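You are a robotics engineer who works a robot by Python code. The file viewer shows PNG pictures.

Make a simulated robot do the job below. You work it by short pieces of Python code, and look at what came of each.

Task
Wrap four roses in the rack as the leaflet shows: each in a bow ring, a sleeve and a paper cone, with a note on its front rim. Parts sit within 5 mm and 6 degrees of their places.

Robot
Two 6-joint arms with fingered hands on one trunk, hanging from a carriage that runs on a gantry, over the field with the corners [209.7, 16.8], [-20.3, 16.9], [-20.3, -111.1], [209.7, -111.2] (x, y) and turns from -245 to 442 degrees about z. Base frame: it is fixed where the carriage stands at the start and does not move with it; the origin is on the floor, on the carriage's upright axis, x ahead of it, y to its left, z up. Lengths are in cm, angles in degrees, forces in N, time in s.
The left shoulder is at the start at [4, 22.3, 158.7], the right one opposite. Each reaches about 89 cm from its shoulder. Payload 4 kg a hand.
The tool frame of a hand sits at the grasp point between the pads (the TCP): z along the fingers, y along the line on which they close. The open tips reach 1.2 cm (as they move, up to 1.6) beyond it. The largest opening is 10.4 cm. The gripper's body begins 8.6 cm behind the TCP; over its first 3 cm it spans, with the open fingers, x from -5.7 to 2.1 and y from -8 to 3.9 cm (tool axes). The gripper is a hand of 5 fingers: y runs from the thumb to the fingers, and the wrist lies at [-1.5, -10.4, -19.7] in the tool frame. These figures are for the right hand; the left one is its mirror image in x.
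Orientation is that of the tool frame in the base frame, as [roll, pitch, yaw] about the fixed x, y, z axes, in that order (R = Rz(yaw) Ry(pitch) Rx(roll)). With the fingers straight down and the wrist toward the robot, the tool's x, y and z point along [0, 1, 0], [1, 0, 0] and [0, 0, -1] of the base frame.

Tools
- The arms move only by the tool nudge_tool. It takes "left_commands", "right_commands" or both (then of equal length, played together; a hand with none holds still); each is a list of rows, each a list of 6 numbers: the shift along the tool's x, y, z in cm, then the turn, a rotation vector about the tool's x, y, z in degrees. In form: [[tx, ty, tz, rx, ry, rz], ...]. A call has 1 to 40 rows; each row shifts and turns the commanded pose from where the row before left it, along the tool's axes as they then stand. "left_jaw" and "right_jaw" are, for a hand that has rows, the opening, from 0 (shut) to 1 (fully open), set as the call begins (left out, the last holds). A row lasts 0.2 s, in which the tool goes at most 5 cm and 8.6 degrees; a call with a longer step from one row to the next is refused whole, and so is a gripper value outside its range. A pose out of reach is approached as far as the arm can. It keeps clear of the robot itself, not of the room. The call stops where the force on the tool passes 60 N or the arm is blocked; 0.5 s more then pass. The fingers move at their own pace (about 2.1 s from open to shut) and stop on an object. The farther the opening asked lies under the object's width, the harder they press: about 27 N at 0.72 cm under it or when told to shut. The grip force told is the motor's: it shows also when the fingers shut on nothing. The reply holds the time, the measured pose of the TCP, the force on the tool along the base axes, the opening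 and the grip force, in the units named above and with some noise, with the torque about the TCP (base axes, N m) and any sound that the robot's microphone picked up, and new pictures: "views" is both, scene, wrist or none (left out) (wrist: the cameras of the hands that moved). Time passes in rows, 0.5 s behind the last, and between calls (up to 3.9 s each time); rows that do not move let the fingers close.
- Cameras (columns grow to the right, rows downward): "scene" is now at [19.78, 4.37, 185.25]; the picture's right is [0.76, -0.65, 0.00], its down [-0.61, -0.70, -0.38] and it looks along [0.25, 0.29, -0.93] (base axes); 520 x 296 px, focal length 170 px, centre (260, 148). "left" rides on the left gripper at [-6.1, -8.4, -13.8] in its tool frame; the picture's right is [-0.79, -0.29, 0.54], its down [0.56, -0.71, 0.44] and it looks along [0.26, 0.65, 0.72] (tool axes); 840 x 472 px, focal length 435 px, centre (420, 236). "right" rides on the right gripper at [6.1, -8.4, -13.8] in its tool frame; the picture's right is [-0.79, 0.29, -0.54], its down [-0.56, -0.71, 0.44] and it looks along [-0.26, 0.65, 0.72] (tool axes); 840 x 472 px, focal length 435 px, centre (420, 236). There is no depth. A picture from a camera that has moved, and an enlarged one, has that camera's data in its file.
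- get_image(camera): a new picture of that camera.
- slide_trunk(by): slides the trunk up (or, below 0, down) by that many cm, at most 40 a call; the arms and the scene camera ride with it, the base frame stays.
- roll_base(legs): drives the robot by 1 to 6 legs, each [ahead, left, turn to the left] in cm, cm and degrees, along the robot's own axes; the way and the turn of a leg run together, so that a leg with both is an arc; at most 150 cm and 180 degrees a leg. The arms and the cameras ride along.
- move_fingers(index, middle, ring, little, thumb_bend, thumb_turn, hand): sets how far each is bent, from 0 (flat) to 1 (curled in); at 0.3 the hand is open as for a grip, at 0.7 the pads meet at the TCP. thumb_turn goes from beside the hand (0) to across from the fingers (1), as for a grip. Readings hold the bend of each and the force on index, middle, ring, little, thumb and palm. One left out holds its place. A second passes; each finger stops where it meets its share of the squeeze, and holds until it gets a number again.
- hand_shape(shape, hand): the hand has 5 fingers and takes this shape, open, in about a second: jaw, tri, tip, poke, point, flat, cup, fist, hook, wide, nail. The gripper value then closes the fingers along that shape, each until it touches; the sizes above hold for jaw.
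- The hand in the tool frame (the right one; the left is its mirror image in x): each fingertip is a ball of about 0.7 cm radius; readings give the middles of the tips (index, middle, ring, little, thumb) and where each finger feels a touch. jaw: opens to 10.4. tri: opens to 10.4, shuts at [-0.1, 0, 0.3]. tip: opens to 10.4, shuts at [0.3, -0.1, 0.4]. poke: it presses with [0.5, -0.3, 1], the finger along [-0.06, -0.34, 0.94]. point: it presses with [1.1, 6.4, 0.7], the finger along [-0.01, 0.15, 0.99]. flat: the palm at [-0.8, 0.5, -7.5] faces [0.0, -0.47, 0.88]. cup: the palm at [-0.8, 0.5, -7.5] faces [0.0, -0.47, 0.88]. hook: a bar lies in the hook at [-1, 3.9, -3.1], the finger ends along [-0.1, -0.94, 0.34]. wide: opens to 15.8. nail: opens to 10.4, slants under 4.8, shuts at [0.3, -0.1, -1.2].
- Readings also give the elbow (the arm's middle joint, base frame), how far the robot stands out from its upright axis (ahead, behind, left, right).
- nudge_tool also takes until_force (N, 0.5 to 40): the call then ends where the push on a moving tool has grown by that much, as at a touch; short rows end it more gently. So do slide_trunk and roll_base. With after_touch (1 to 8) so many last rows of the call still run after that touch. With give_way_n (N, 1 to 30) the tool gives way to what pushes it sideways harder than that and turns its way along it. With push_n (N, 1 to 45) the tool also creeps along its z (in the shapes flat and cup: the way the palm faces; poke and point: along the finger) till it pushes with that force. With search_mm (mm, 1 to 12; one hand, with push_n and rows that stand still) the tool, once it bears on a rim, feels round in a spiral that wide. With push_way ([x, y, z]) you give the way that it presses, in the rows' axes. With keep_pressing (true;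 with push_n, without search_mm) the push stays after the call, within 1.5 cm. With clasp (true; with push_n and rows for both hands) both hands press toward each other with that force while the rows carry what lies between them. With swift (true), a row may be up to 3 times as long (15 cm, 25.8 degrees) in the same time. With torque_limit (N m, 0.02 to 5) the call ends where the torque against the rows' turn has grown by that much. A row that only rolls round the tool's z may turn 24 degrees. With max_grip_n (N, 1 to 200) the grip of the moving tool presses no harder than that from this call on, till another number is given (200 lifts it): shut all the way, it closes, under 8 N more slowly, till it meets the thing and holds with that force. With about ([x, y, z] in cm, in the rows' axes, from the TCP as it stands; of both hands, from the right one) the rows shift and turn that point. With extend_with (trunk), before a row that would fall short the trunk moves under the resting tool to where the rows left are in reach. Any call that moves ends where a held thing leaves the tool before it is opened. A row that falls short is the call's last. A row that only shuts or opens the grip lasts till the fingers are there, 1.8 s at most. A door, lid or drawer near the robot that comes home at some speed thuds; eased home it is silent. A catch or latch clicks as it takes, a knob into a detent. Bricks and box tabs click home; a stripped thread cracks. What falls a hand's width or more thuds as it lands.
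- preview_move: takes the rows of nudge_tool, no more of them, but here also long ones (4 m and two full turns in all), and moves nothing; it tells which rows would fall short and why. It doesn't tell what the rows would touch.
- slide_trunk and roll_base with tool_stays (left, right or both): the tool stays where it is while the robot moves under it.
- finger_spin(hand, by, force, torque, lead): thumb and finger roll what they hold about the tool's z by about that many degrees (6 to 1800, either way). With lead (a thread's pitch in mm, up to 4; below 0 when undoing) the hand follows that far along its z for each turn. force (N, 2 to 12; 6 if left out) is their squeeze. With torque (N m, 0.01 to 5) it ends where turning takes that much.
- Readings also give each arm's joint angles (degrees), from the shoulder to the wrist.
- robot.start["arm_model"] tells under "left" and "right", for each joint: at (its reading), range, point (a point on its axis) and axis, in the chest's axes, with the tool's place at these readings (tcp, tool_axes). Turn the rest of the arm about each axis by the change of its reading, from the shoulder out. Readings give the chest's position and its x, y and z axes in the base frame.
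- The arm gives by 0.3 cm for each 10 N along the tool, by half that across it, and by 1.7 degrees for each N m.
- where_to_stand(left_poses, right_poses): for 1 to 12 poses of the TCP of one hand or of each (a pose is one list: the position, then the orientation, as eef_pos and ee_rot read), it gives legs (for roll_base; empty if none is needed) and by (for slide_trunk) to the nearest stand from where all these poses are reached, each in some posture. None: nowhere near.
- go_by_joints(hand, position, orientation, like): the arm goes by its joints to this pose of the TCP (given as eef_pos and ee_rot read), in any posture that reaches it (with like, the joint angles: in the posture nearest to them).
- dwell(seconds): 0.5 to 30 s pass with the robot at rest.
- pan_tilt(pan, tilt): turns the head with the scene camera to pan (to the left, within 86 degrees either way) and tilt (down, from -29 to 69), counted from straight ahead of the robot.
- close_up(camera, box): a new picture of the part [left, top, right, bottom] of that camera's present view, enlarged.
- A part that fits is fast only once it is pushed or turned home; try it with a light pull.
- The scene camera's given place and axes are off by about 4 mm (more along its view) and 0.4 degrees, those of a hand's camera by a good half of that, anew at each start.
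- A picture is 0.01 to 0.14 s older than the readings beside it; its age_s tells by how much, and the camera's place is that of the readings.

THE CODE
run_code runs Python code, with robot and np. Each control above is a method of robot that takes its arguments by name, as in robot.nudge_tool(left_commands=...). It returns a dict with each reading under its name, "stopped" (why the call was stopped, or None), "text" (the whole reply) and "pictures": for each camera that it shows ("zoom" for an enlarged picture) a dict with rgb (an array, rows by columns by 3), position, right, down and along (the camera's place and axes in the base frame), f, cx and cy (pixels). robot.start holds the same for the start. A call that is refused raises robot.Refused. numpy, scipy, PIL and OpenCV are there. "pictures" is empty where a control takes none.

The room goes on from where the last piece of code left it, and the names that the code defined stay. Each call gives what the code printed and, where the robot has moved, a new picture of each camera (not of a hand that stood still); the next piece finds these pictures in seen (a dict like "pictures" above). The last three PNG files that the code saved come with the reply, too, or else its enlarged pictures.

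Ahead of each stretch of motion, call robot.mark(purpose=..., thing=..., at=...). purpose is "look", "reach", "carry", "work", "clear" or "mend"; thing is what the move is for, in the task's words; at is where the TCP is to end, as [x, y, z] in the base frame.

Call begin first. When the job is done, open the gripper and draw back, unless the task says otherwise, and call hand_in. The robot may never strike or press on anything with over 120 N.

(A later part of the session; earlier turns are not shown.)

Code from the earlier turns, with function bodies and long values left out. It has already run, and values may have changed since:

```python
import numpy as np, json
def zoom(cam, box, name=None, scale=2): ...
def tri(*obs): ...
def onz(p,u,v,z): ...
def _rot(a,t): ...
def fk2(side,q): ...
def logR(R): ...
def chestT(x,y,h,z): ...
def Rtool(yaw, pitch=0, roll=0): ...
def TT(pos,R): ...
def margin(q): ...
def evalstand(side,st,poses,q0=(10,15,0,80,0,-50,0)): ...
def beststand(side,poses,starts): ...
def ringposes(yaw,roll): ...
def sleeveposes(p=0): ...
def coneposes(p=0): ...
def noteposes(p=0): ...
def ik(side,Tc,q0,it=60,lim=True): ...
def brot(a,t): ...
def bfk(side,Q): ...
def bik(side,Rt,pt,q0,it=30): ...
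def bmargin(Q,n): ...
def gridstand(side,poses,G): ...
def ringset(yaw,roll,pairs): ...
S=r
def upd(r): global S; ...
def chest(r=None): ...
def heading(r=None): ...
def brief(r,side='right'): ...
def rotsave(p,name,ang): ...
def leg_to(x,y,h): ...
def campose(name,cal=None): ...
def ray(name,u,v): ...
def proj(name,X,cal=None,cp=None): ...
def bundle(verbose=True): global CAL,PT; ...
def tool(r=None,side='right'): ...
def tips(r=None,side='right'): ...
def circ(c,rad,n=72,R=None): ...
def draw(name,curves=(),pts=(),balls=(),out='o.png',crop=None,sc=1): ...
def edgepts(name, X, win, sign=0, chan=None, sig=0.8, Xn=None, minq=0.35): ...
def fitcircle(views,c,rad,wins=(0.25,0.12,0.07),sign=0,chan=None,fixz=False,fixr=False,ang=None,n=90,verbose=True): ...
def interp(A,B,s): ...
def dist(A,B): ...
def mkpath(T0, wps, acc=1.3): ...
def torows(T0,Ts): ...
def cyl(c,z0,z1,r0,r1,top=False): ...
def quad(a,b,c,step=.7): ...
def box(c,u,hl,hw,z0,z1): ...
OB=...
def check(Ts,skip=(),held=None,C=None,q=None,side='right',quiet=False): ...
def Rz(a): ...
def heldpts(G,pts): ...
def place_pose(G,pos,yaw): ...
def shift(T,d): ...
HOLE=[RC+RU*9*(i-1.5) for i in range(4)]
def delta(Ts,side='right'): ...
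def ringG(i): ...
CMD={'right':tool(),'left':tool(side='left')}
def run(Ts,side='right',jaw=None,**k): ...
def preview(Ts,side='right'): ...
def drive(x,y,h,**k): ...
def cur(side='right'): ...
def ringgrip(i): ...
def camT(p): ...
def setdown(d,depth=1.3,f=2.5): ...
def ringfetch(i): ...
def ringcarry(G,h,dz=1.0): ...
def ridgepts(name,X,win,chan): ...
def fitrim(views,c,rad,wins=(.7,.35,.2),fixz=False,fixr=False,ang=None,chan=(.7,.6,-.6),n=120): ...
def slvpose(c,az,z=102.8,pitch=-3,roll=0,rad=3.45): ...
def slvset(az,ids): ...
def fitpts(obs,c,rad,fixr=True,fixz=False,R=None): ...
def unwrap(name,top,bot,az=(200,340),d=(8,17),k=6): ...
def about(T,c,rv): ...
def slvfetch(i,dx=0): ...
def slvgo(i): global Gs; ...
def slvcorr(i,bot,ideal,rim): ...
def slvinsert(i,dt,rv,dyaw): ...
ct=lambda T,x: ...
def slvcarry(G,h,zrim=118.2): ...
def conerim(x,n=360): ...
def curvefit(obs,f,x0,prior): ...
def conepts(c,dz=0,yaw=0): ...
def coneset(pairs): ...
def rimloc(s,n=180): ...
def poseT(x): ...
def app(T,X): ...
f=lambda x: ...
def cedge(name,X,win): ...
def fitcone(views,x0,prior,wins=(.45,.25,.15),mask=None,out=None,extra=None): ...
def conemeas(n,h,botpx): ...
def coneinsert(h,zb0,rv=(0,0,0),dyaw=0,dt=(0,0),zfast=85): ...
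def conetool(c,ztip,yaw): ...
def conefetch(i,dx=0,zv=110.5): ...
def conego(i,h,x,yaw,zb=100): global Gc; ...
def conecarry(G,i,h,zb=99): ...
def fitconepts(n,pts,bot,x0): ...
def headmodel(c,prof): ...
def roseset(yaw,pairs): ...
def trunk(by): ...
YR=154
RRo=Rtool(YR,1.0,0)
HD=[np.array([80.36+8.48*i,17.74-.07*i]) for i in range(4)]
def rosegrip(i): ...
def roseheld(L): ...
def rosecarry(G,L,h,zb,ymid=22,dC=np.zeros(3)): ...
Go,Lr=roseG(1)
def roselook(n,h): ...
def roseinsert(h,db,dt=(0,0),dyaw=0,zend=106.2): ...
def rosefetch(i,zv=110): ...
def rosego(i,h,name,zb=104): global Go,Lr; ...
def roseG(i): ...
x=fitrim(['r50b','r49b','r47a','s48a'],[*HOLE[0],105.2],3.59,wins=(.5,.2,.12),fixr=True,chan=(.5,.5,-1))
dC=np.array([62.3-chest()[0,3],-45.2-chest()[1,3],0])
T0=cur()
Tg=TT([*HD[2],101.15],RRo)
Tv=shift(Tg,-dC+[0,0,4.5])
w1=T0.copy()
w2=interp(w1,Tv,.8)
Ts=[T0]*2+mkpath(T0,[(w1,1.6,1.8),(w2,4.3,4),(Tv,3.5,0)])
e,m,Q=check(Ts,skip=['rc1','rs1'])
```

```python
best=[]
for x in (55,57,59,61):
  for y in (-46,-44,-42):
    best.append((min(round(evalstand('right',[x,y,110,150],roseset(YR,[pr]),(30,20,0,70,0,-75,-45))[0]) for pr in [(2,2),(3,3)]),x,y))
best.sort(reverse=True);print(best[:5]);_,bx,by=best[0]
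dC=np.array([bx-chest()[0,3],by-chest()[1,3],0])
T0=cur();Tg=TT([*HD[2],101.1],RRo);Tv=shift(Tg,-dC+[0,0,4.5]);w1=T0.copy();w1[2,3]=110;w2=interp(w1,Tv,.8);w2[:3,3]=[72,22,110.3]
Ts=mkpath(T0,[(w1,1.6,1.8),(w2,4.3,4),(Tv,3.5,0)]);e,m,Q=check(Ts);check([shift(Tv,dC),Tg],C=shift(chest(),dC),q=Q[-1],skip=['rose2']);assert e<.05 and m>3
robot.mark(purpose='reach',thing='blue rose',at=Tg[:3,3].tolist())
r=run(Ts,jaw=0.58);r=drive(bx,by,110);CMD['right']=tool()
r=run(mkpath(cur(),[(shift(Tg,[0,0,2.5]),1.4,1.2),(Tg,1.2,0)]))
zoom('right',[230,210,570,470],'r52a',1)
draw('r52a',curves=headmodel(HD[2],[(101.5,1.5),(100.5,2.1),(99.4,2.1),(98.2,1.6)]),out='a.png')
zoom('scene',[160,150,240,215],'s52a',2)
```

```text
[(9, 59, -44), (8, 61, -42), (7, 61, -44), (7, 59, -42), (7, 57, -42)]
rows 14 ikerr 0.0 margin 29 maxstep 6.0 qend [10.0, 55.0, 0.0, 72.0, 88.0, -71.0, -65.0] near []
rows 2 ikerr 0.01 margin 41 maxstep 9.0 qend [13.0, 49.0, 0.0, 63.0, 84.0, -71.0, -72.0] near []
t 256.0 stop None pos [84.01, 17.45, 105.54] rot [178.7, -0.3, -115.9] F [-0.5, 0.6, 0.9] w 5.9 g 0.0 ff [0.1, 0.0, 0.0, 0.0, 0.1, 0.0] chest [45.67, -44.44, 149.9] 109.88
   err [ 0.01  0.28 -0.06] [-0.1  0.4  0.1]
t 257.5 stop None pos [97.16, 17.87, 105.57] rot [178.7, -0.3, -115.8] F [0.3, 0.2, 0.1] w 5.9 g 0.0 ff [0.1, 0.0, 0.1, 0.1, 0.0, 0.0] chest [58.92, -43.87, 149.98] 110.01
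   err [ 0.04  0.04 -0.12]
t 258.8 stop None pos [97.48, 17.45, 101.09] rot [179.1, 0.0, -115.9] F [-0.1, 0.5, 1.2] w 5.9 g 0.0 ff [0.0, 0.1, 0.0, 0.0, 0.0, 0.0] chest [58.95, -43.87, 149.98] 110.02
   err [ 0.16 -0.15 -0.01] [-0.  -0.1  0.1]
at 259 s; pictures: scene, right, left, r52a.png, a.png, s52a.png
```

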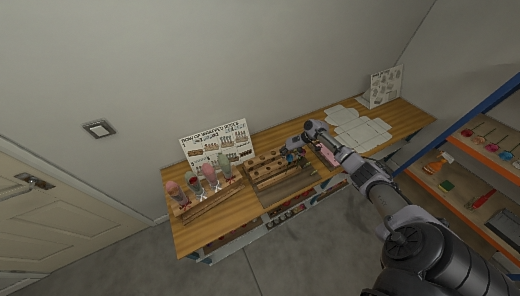

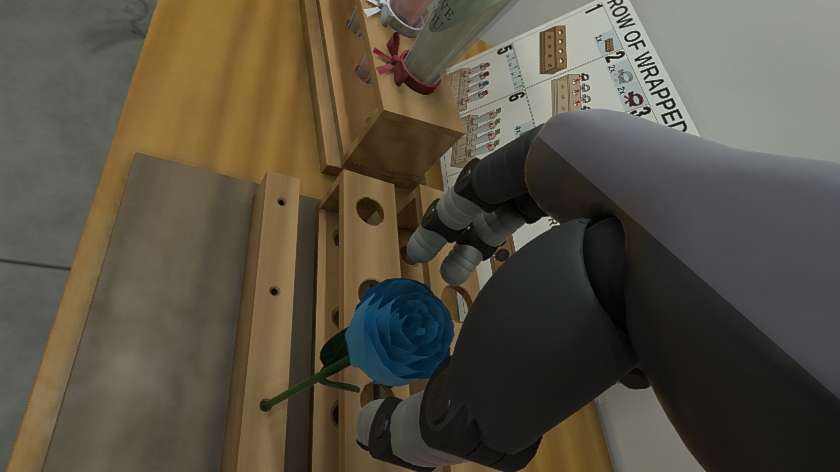

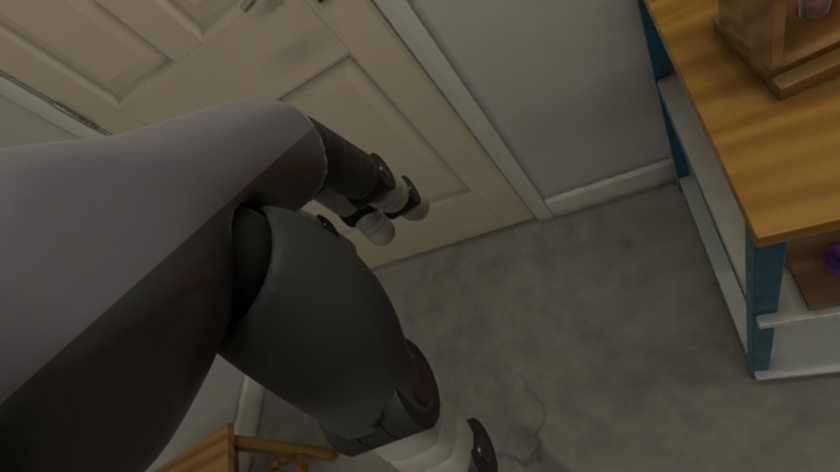

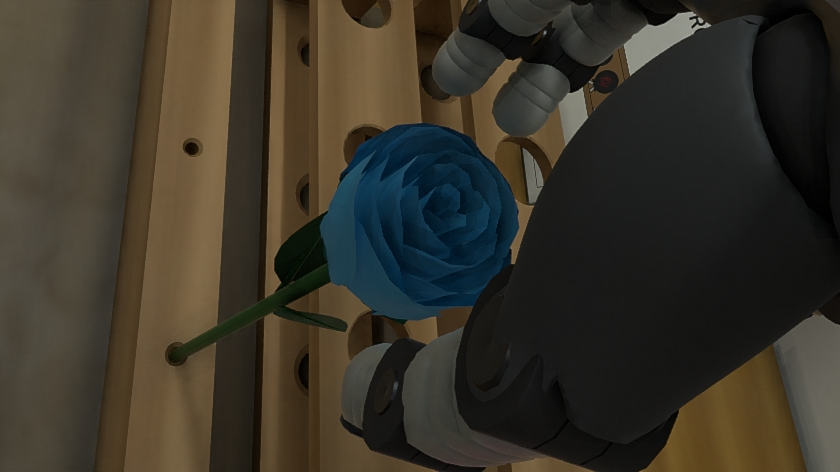

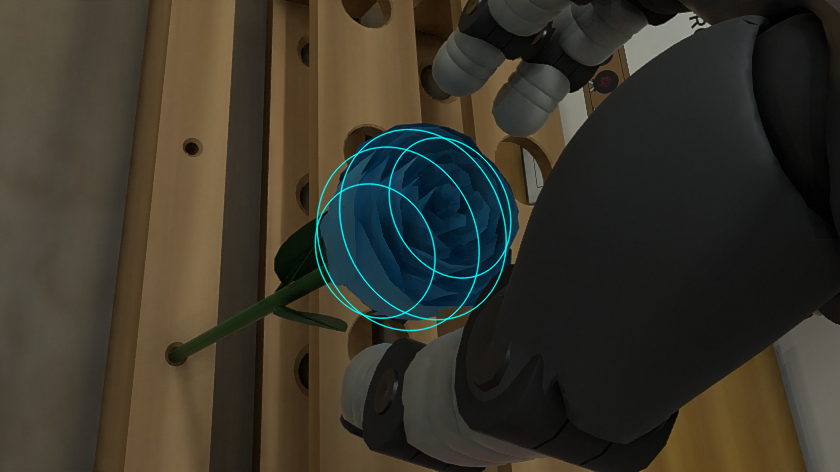

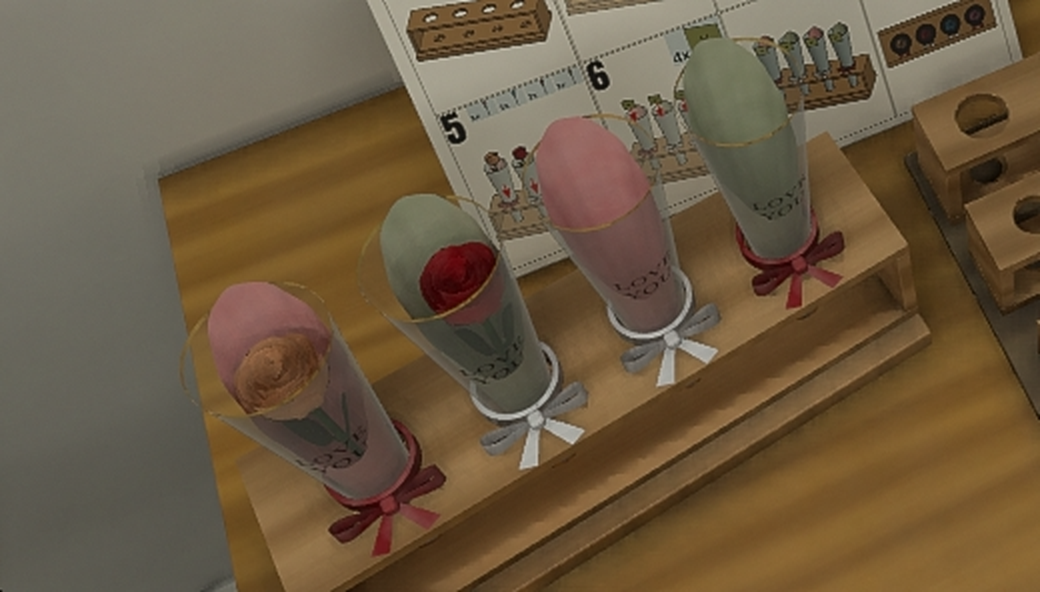

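```python
for z in (101.1,101.4): print(z,onz('s52a',461,283,z)[:2]-HOLE[1],onz('r51a',438,271,z)[:2]-HOLE[1],onz('s52a',282,376,z)[:2]-HOLE[0])
def rosego(i,h,name,zb=104,adj=None):
    global Go,Lr
    r=run([cur()]*4 if adj is None else [shift(cur(),adj)]*9,jaw=0.2,max_grip_n=4);print(r['right_fingertips'],r['right_touch'])
    ff=r['right_finger forces'];assert ff[4]>2.3 and min(ff[:2])>.5 and 3.2<r['right_width']<4.2
    Go,Lr=roseG(i)
    Ts=rosecarry(Go,Lr,h,zb);e,m,Q=check(Ts,skip=['rose%d'%i,'rosestand'],held=heldpts(Go,roseheld(Lr)));assert e<.05 and m>2
    robot.mark(purpose='carry',thing=name,at=[*HOLE[h],106.2])
    r=run(Ts);print(r['right_fingertips']);del OB['rose%d'%i]
rosego(2,2,'blue rose',adj=[-.13,.17,-.1])
b=roselook('r53a',2)
zoom('scene',[172,135,232,195],'s53a',2)
```

```text
101.1 [0.48402227 0.36789536] [0.52402227 0.40789536] [-0.21793318  0.52368608]
101.4 [0.53402227 0.17789536] [0.61402227 0.25789536] [-0.13793318  0.33368608]
t 260.7 stop None pos [97.27, 17.73, 101.1] rot [179.1, 0.0, -115.9] F [-0.2, -0.9, -0.8] w 3.73 g 4.2 ff [2.7, 1.4, 0.0, 0.1, 3.7, 0.0] chest [58.96, -43.87, 149.98] 110.02
   err [ 0.08 -0.04  0.1 ] [-0.  -0.1  0.1]
[[0.77, 2.46, 0.39], [-0.99, 2.43, 0.38], [-2.68, -0.62, -6.2], [-4.29, -0.88, -6.84], [0.0, -2.72, 0.28]] [[0.77, 1.96, 0.44], [-0.83, 1.89, 0.33], None, None, [0.11, -2.22, 0.33]]
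head [ 97.37  17.76 100.75] lean [0.53 0.93] L 23.5
rows 22 ikerr 0.01 margin 7 maxstep 7.0 qend [58.0, 2.0, 0.0, 67.0, 31.0, -99.0, -42.0] near []
t 265.6 stop None pos [54.8, 28.14, 127.87] rot [179.3, 1.1, -108.4] F [-0.2, -0.3, 0.3] w 3.71 g 3.8 ff [2.6, 1.5, 0.0, 0.0, 3.8, 0.1] chest [58.97, -43.87, 149.99] 110.02
   err [0.03 0.03 0.02] [-0.  -0.1 -0.3]
[[0.77, 2.46, 0.39], [-0.99, 2.43, 0.38], [-2.68, -0.62, -6.2], [-4.29, -0.88, -6.84], [0.0, -2.72, 0.28]]
head [  0.03   0.03 127.52] bottom [  0.09   0.03 104.02]
at 266 s; pictures: scene, right, r53a.png, a.png, s53a.png
```

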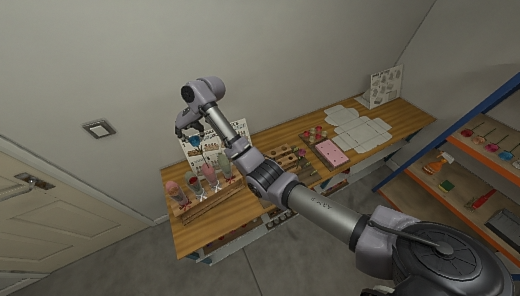

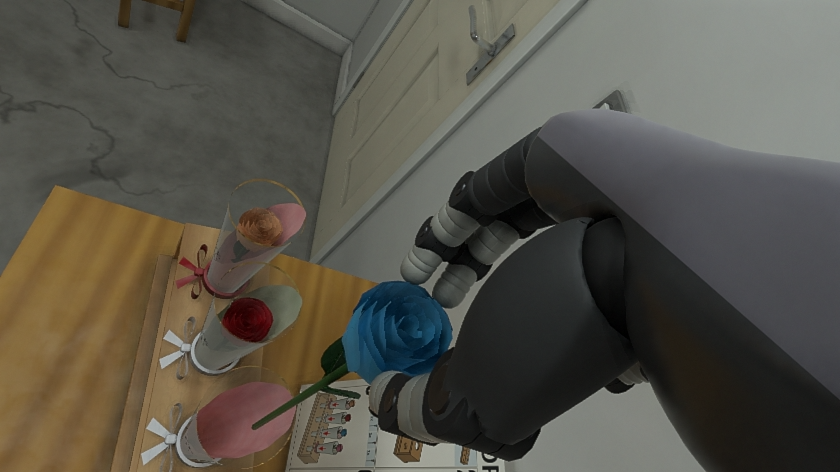

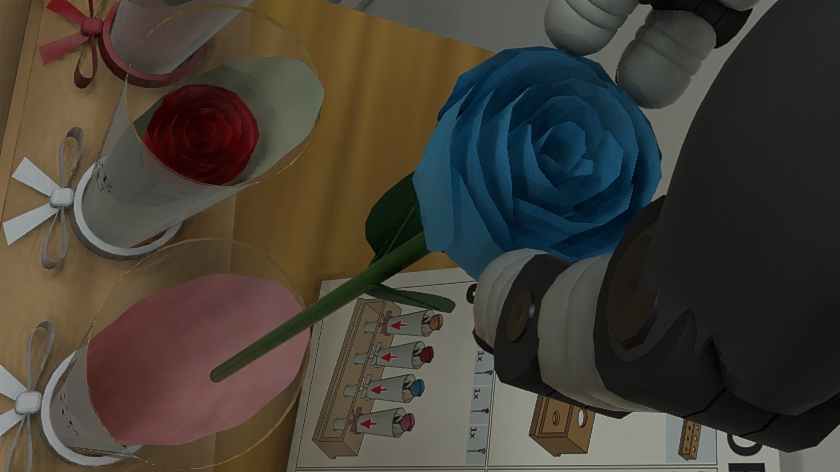

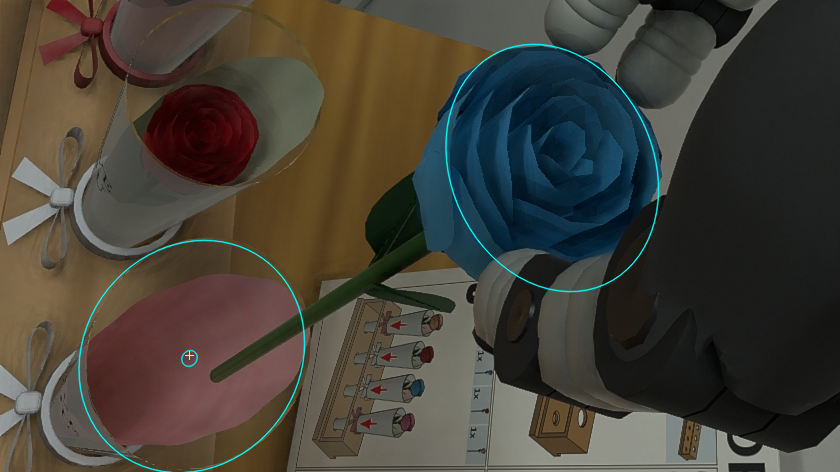

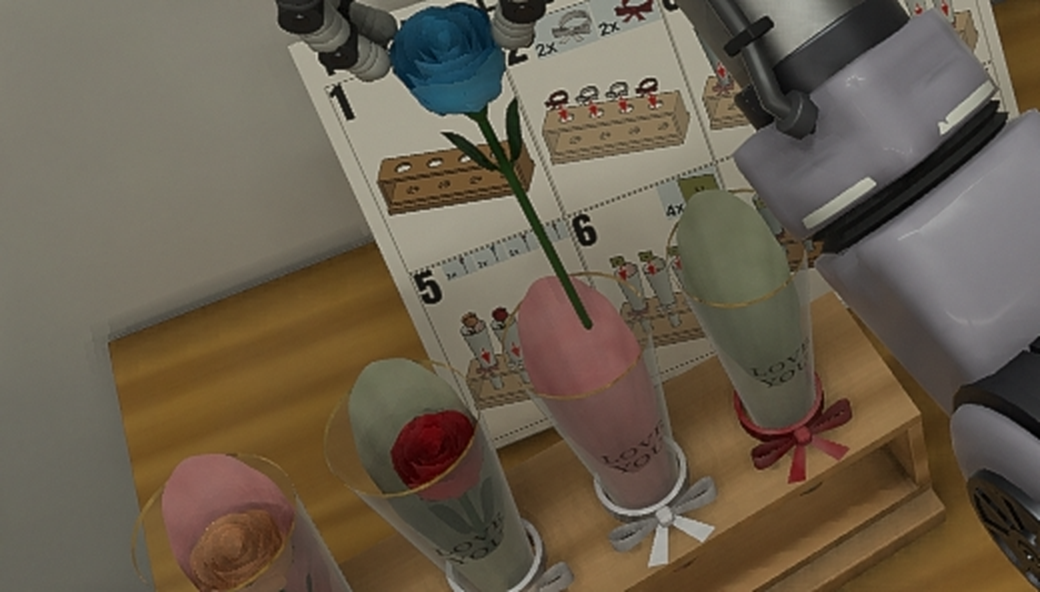

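```python
import inspect
p,e=tri(('r53a',216,375),('s53a',589,326))
print(p,e, HOLE[2])
print(tool())
```

```text
[ 55.48  29.14 104.02] [0.1, 0.1] [54.86402227 28.15789536]
[[ -0.31559087  -0.94887923  -0.00553322  54.8       ]
 [ -0.94870115   0.31540294   0.02207092  28.14      ]
 [ -0.01919744   0.01221475  -0.9997411  127.87      ]
 [  0.           0.           0.           1.        ]]
at 266 s; pictures: none, as the robot has not moved
```

```python
T=tool()@Go;print(T[:3,3]-[*HOLE[2],0], Lr)
zoom('right',[0,0,840,472],'r54a',1)
draw('r54a',curves=[circ(p,.25),circ([*HOLE[2],105.2],3.59),app(T,circ([0,0,0],2.15))],pts=[np.r_[HOLE[2],p[2]]],out='a.png')
```

```text
[  0.03493933   0.03136869 127.52044923] 23.498745216192347
at 266 s; pictures: r54a.png, a.png
```

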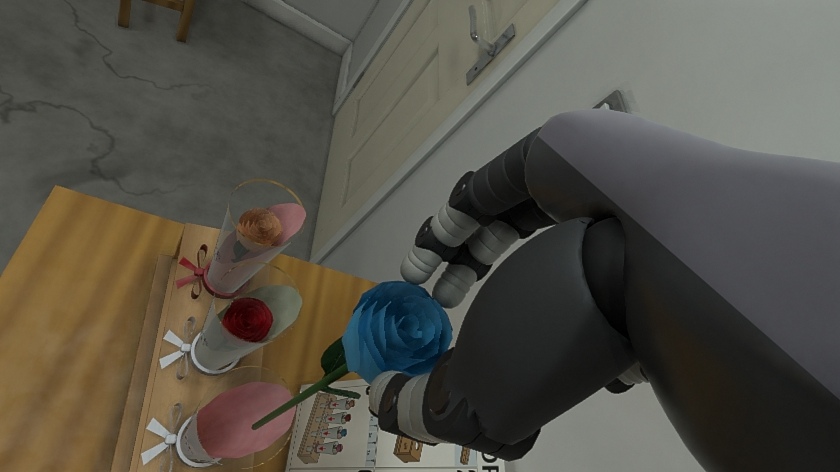

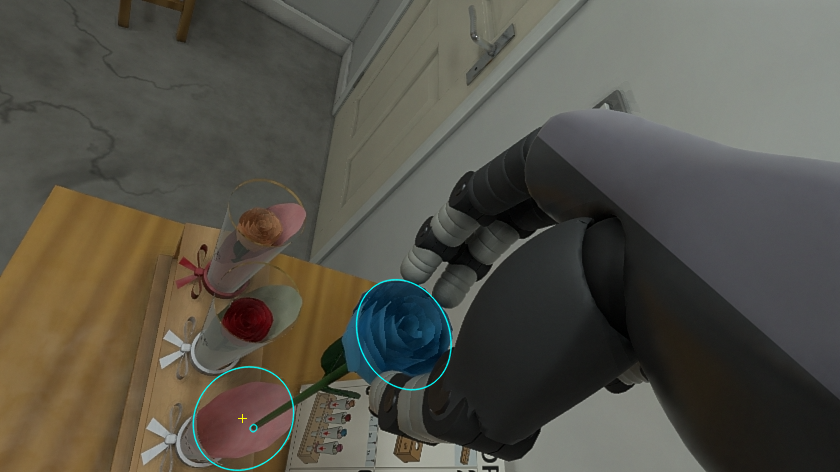

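```python
robot.mark(purpose='carry',thing='blue rose',at=[*HOLE[2],106.1])
roseinsert(2,db=(-0.62,-1.0),dt=(-0.03,-0.05),zend=106.1)
zoom('scene',[150,120,240,210],'s55a',1)
```

```text
rows 10 ikerr 0.01 margin 17 maxstep 3.0 qend [51.0, 3.0, 0.0, 48.0, 34.0, -77.0, -55.0] near []
t 268.1 stop None pos [54.77, 28.18, 109.46] rot [178.5, -1.6, -108.3] F [0.3, 0.3, -0.7] w 3.71 g 4.3 ff [2.5, 1.4, 0.1, 0.1, 3.8, 0.1] chest [58.97, -43.87, 149.98] 110.02
   err [ 0.03  0.11 -0.14] [-0.   0.  -0.2]
t 270.0 stop None pos [54.7, 28.05, 106.05] rot [178.5, -1.6, -108.4] F [0.3, -0.2, -0.4] w 3.71 g 4.3 ff [2.4, 1.5, 0.0, 0.0, 3.8, 0.1] chest [58.97, -43.88, 149.98] 110.02
   err [-0.04 -0.02 -0.05] [-0.   0.  -0.3]
[[0.77, 2.46, 0.39], [-0.99, 2.43, 0.38], [-2.68, -0.62, -6.2], [-4.29, -0.88, -6.84], [0.0, -2.72, 0.28]]
at 270 s; pictures: scene, right, s55a.png
```

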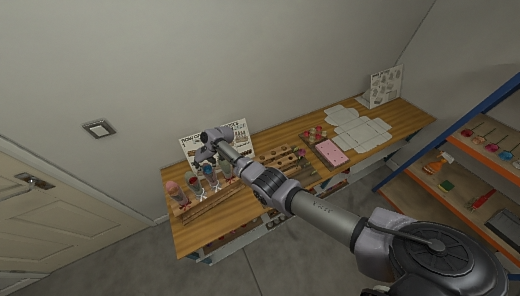

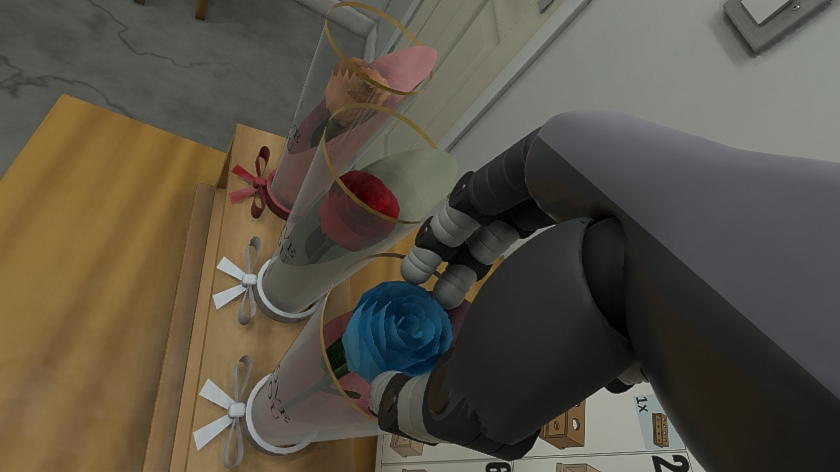

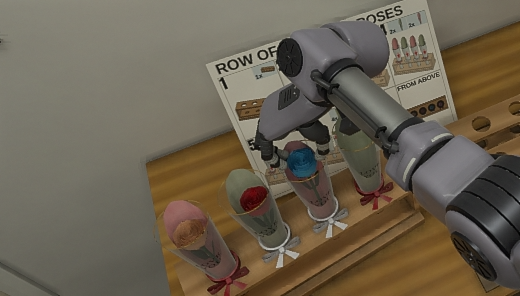

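```python
robot.mark(purpose='clear',thing='blue rose',at=list(cur()[:3,3]))
r=run([cur()]*3,jaw=0.45);print(r['right_fingertips'])
zoom('scene',[150,120,240,210],'s56a',1)
Ts=rosefetch(3);print(check(Ts,skip=['rose3']))[:0] if False else None
e,m,Q=check(Ts,skip=['rose3']);print(list(OB.keys()))
```

```text
t 271.9 stop None pos [54.84, 28.18, 106.11] rot [178.5, -1.6, -108.4] F [-1.1, -0.8, 2.1] w 4.72 g 0.1 ff [1.8, 1.1, 0.0, 0.1, 2.4, 0.1] chest [58.97, -43.86, 149.99] 110.02
   err [0.1  0.11 0.01] [-0.   0.  -0.3]
[[0.82, 3.08, 0.38], [-0.95, 2.97, 0.44], [-2.7, -0.62, -6.1], [-4.16, -0.89, -6.74], [0.03, -3.13, 0.22]]
rows 20 ikerr 0.01 margin 7 maxstep 10.0 qend [33.0, 50.0, 0.0, 29.0, 80.0, -79.0, -95.0] near []
['rack', 'rosestand', 'conestand', 'slvstand', 'leaflet', 'rose3', 'ring0', 'ring1', 'ring2', 'ring3', 'rs0', 'rs1', 'rs2', 'rs3', 'rc2', 'rc3', 'rc0', 'rc1']
at 272 s; pictures: scene, right, s56a.png
```

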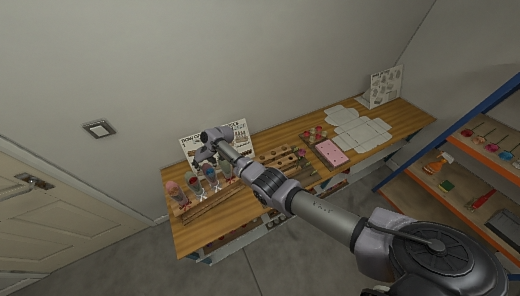

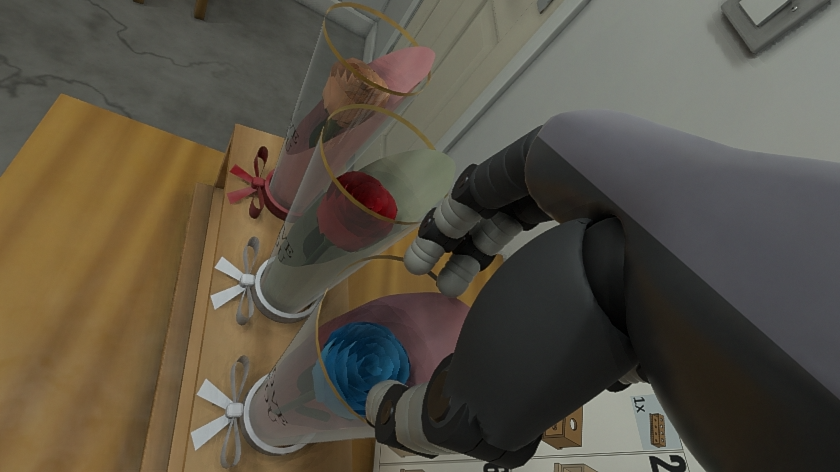

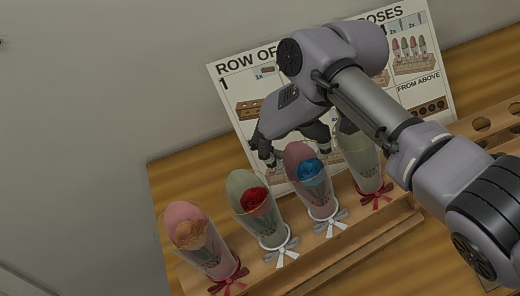

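```python
robot.mark(purpose='clear',thing='blue rose',at=list(cur()[:3,3]+[0,0,3.5]))
r=run(mkpath(cur(),[(shift(cur(),[0,0,3.5]),1.2,0)]))
zoom('scene',[150,120,240,210],'s57a',1);zoom('right',[0,0,840,472],'r57a',1)
```

```text
t 273.3 stop None pos [54.74, 28.18, 109.64] rot [178.5, -1.4, -108.2] F [0.4, -0.3, 0.0] w 4.7 g 0.1 ff [0.0, 0.1, 0.0, 0.1, 0.0, 0.0] chest [58.97, -43.87, 149.98] 110.02
   err [-0.    0.11  0.04] [ 0.2 -0.  -0.1]
at 274 s; pictures: scene, right, s57a.png, r57a.png
```

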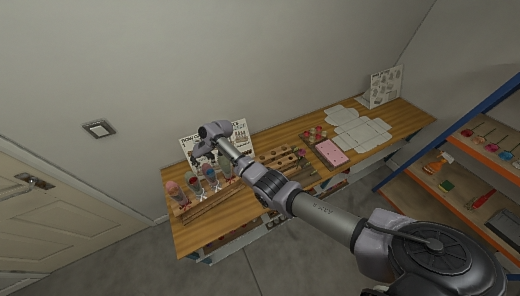

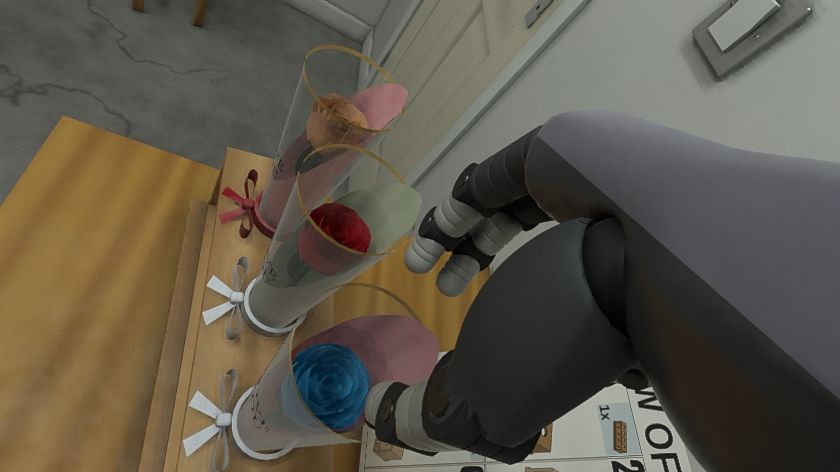

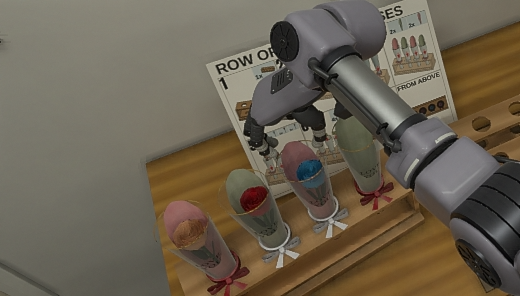

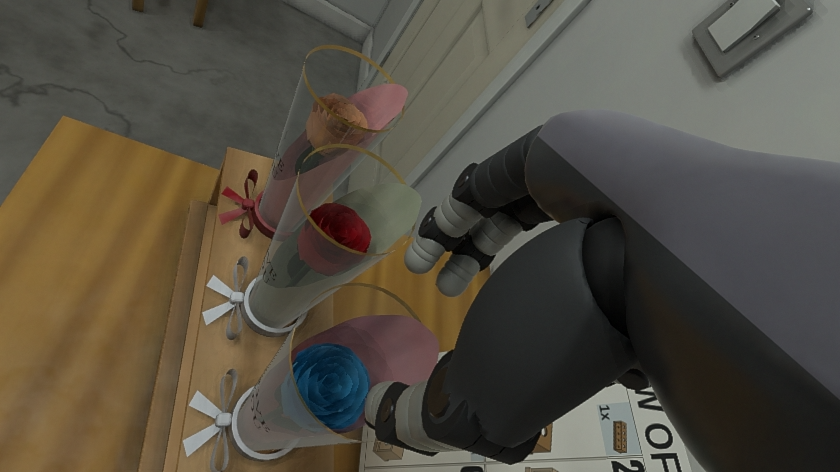

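```python
for n,b in (('s57b',[190,160,222,192]),):
    zoom('scene',b,n,1)
zoom('right',[220,250,480,470],'r57b',1)
cs=[]
for h in range(3):
    cs+= [circ([*HOLE[h],101.3],2.15),circ([*HOLE[h],103],1.2),circ([*HOLE[h],105.2],3.59)]
draw('s57b',curves=cs,out='a.png',sc=2);draw('r57b',curves=cs,out='b.png')
draw('r57a',curves=cs,out='c.png',crop=[180,30,500,470],sc=2)
```

```text
at 274 s; pictures: a.png, b.png, c.png
```

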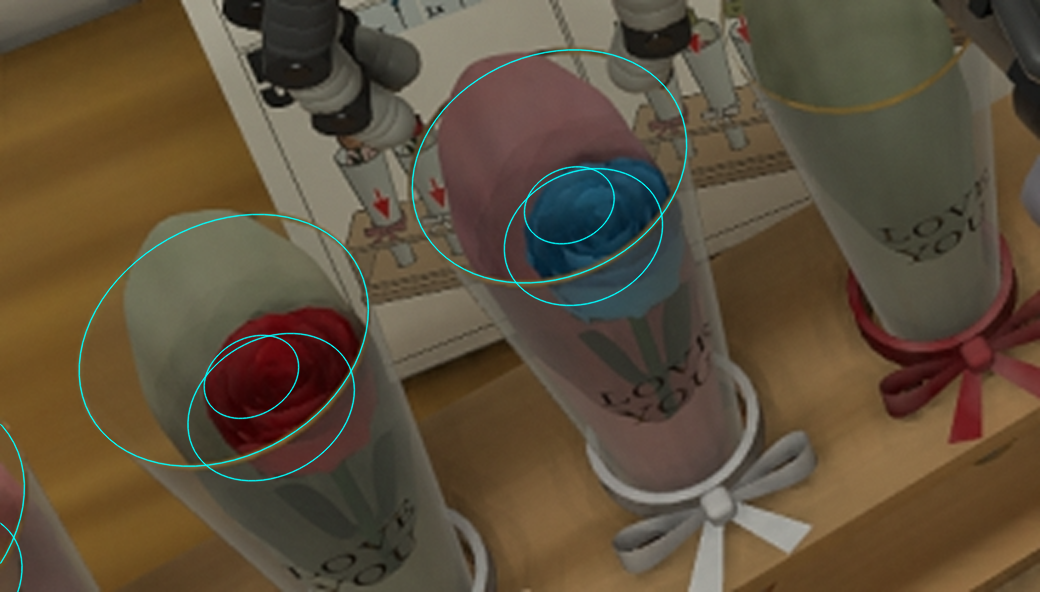

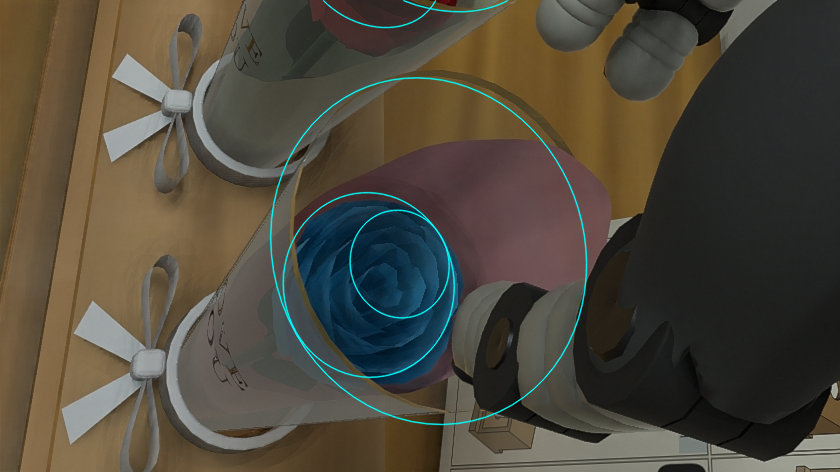

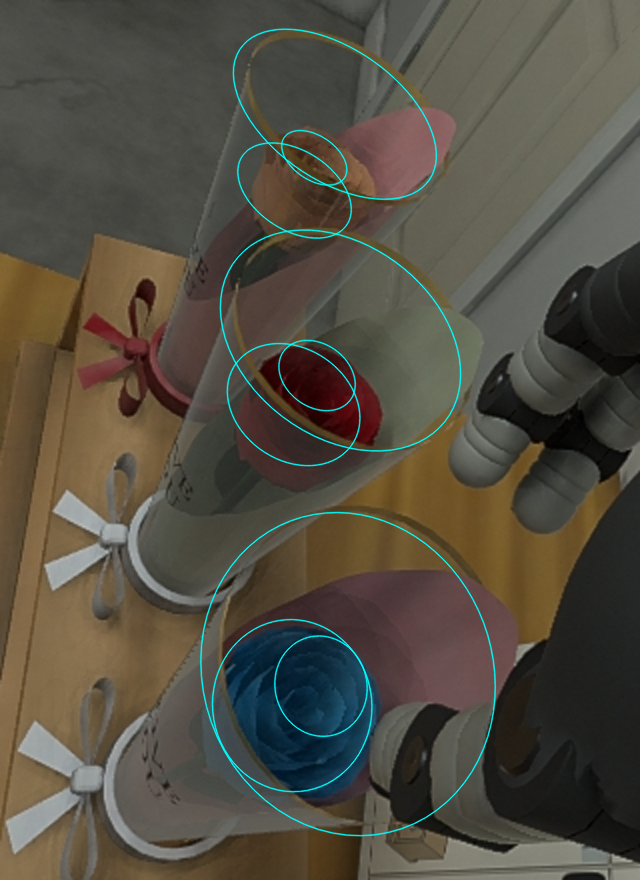

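```python
Ts=rosefetch(3);e,m,Q=check(Ts,skip=['rose3']);assert e<.05
robot.mark(purpose='reach',thing='pink rose',at=[*HD[3],101.2])
r=run(Ts,jaw=0.58);print(r['right_fingertips'])
zoom('right',[270,200,570,470],'r58a',1)
draw('r58a',curves=[circ([*HD[3],101.0],2.15)],balls=app(tool(),np.array(S['right_fingertips'])[[0,1,4]]),out='a.png')
```

```text
rows 19 ikerr 0.01 margin 7 maxstep 9.0 qend [33.0, 50.0, 0.0, 29.0, 80.0, -79.0, -96.0] near []
t 278.0 stop None pos [105.8, 17.51, 100.99] rot [179.1, -0.2, -116.0] F [0.7, -0.1, 0.1] w 5.77 g 0.1 ff [0.0, 0.0, 0.0, 0.0, 0.1, 0.0] chest [58.97, -43.89, 149.98] 110.02
   err [ 0.   -0.02 -0.21] [-0.2 -0.   0. ]
[[0.87, 3.71, 0.33], [-1.01, 3.75, 0.46], [-2.61, -0.73, -5.54], [-4.2, -1.05, -6.18], [0.0, -3.8, 0.22]]
at 278 s; pictures: scene, right, r58a.png, a.png
```

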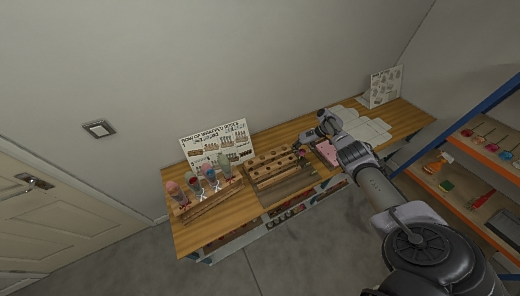

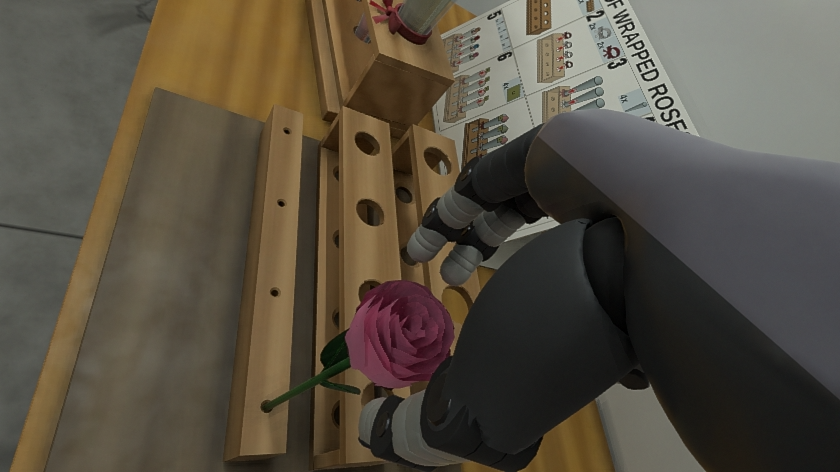

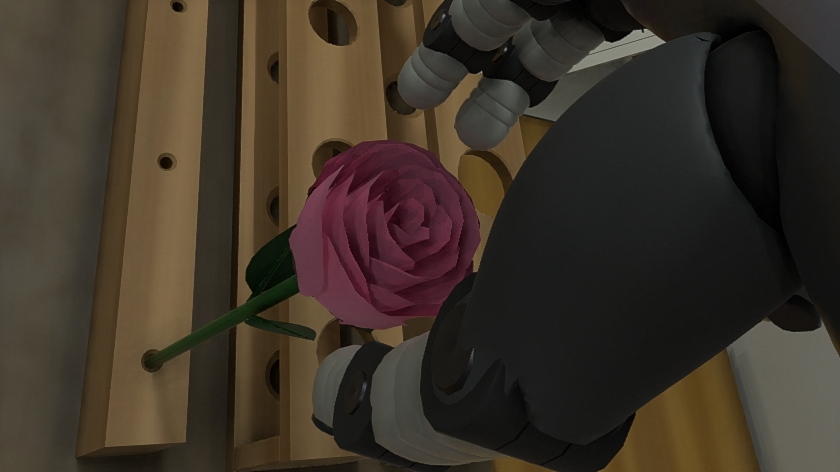

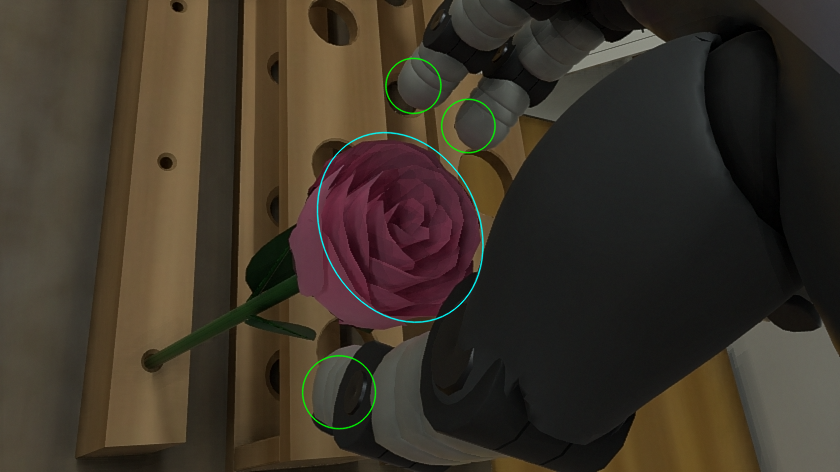

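```python
zoom('scene',[285,135,325,185],'s58n',1)
rosego(3,3,'pink rose')
b=roselook('r59a',3)
c=proj('s58n',[[0,0,0]])
zoom('scene',[195,125,255,185],'s59a',1)
```

```text
t 279.5 stop None pos [105.82, 17.53, 101.01] rot [179.1, -0.2, -116.1] F [0.8, 0.3, 0.2] w 3.75 g 4.6 ff [2.2, 1.9, 0.0, 0.0, 4.1, 0.0] chest [58.97, -43.87, 149.98] 110.02
   err [ 0.02  0.   -0.19] [-0.2 -0.  -0.1]
[[0.78, 2.68, 0.42], [-1.01, 2.47, 0.35], [-2.69, -0.63, -6.05], [-4.2, -0.88, -6.68], [0.06, -2.82, 0.21]] [[0.74, 2.04, 0.46], [-0.79, 1.98, 0.32], None, None, [0.15, -2.12, 0.31]]
head [105.77  17.39 100.68] lean [0.22 0.01] L 23.43
rows 22 ikerr 0.01 margin 7 maxstep 8.0 qend [57.0, 13.0, 0.0, 68.0, 41.0, -101.0, -44.0] near []
t 284.4 stop None pos [63.75, 29.33, 127.68] rot [179.5, -0.1, -108.5] F [0.3, 0.3, -0.1] w 3.62 g 4.0 ff [2.2, 1.9, 0.0, 0.0, 3.9, 0.1] chest [58.97, -43.87, 149.99] 110.02
   err [-0.07 -0.1  -0.08] [-0.1 -0.2 -0.1]
[[0.78, 2.68, 0.42], [-1.01, 2.47, 0.35], [-2.73, -0.64, -6.23], [-4.16, -0.93, -6.75], [0.01, -2.67, 0.29]]
head [ -0.07  -0.1  127.35] bottom [  0.01  -0.14 103.92]
at 284 s; pictures: scene, right, r59a.png, a.png, s59a.png
```

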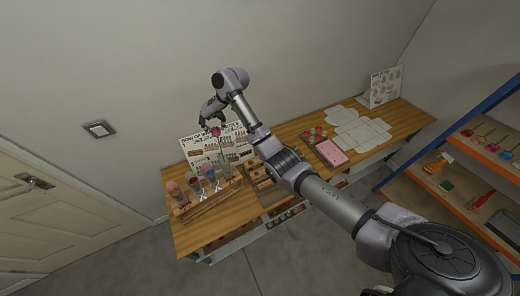

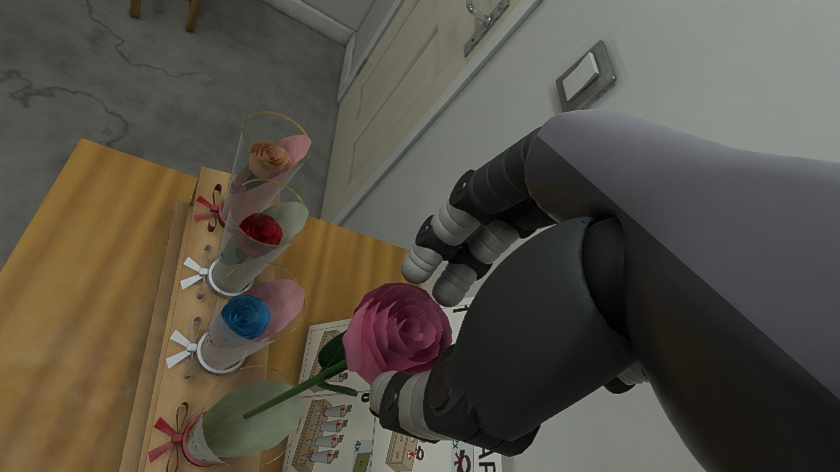

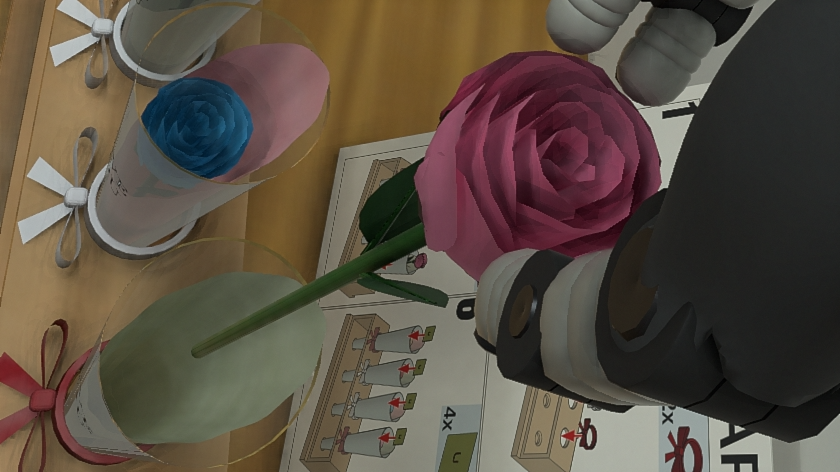

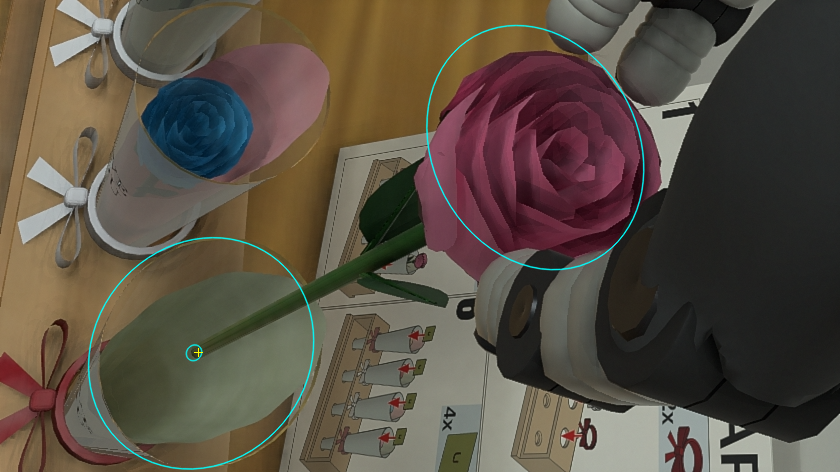

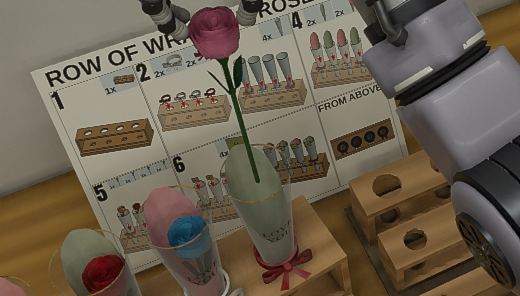

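```python
p,e=tri(('r59a',194,354),('s59a',257,182));print(p-[*HOLE[3],0],e)
db=HOLE[3]+[0,0.05]-p[:2]
assert np.linalg.norm(db)<.6
roseinsert(3,db=db,dt=(0,0),zend=106.4)
zoom('scene',[195,135,255,195],'s60a',1)
```

```text
[ -0.01206682  -0.06368608 103.66      ] [0.02, 0.02]
rows 10 ikerr 0.01 margin 14 maxstep 3.0 qend [48.0, 12.0, 0.0, 52.0, 40.0, -81.0, -58.0] near []
t 286.7 stop None pos [63.96, 29.46, 109.73] rot [179.4, -0.1, -108.5] F [-0.5, -0.4, 0.7] w 3.62 g 4.1 ff [2.2, 2.0, 0.1, 0.0, 3.9, 0.0] chest [58.97, -43.87, 149.98] 110.02
   err [ 0.14  0.03 -0.17] [-0.3 -0.1 -0.1]
t 289.0 stop None pos [63.9, 29.52, 106.25] rot [179.5, -0.1, -108.5] F [-0.7, -0.8, -0.1] w 3.62 g 3.9 ff [2.2, 1.8, 0.0, 0.0, 3.9, 0.0] chest [58.97, -43.87, 149.98] 110.02
   err [ 0.08  0.09 -0.15] [-0.4 -0.2 -0.1]
[[0.78, 2.68, 0.42], [-1.01, 2.47, 0.35], [-2.73, -0.64, -6.23], [-4.16, -0.93, -6.75], [0.01, -2.67, 0.29]]
at 289 s; pictures: scene, right, s60a.png
```

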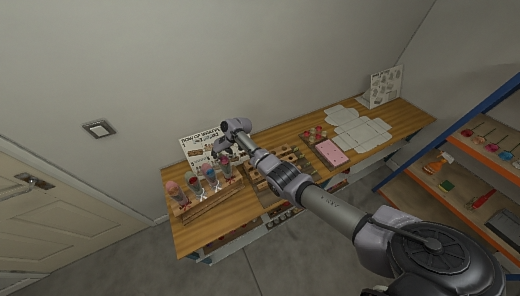

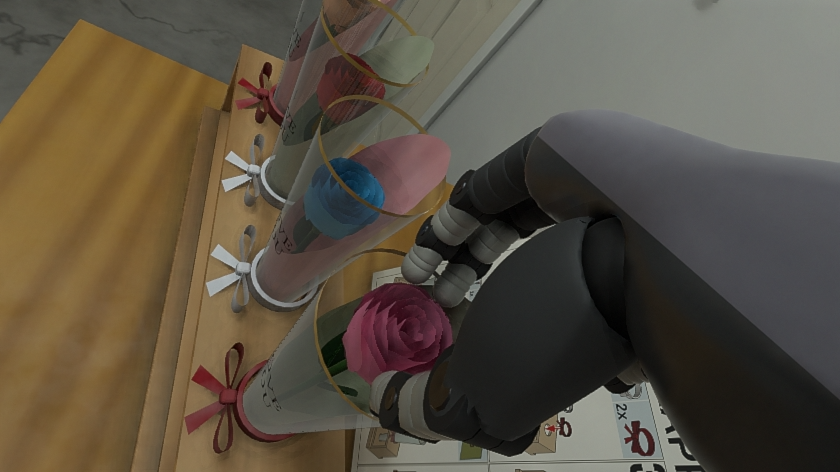

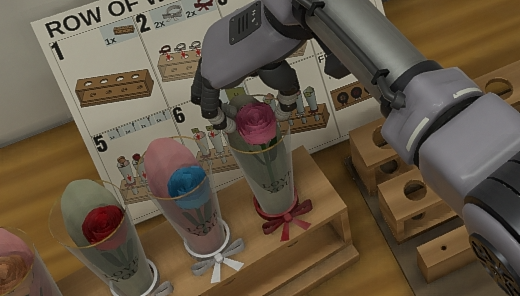

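```python
robot.mark(purpose='clear',thing='pink rose',at=list(cur()[:3,3]))
r=run([cur()]*3,jaw=0.45);print(r['right_fingertips'])
zoom('scene',[195,135,255,195],'s61a',1)
```

```text
t 290.7 stop None pos [63.9, 29.51, 106.26] rot [179.5, -0.1, -108.5] F [-0.3, -0.1, 0.7] w 4.64 g 0.0 ff [0.1, 0.0, 0.0, 0.0, 0.1, 0.0] chest [58.97, -43.87, 149.98] 110.02
   err [ 0.08  0.08 -0.14] [-0.4 -0.2 -0.1]
[[0.83, 3.11, 0.4], [-0.97, 3.05, 0.36], [-2.57, -0.69, -5.59], [-4.13, -1.08, -6.18], [-0.02, -3.07, 0.24]]
at 291 s; pictures: scene, right, s61a.png
```

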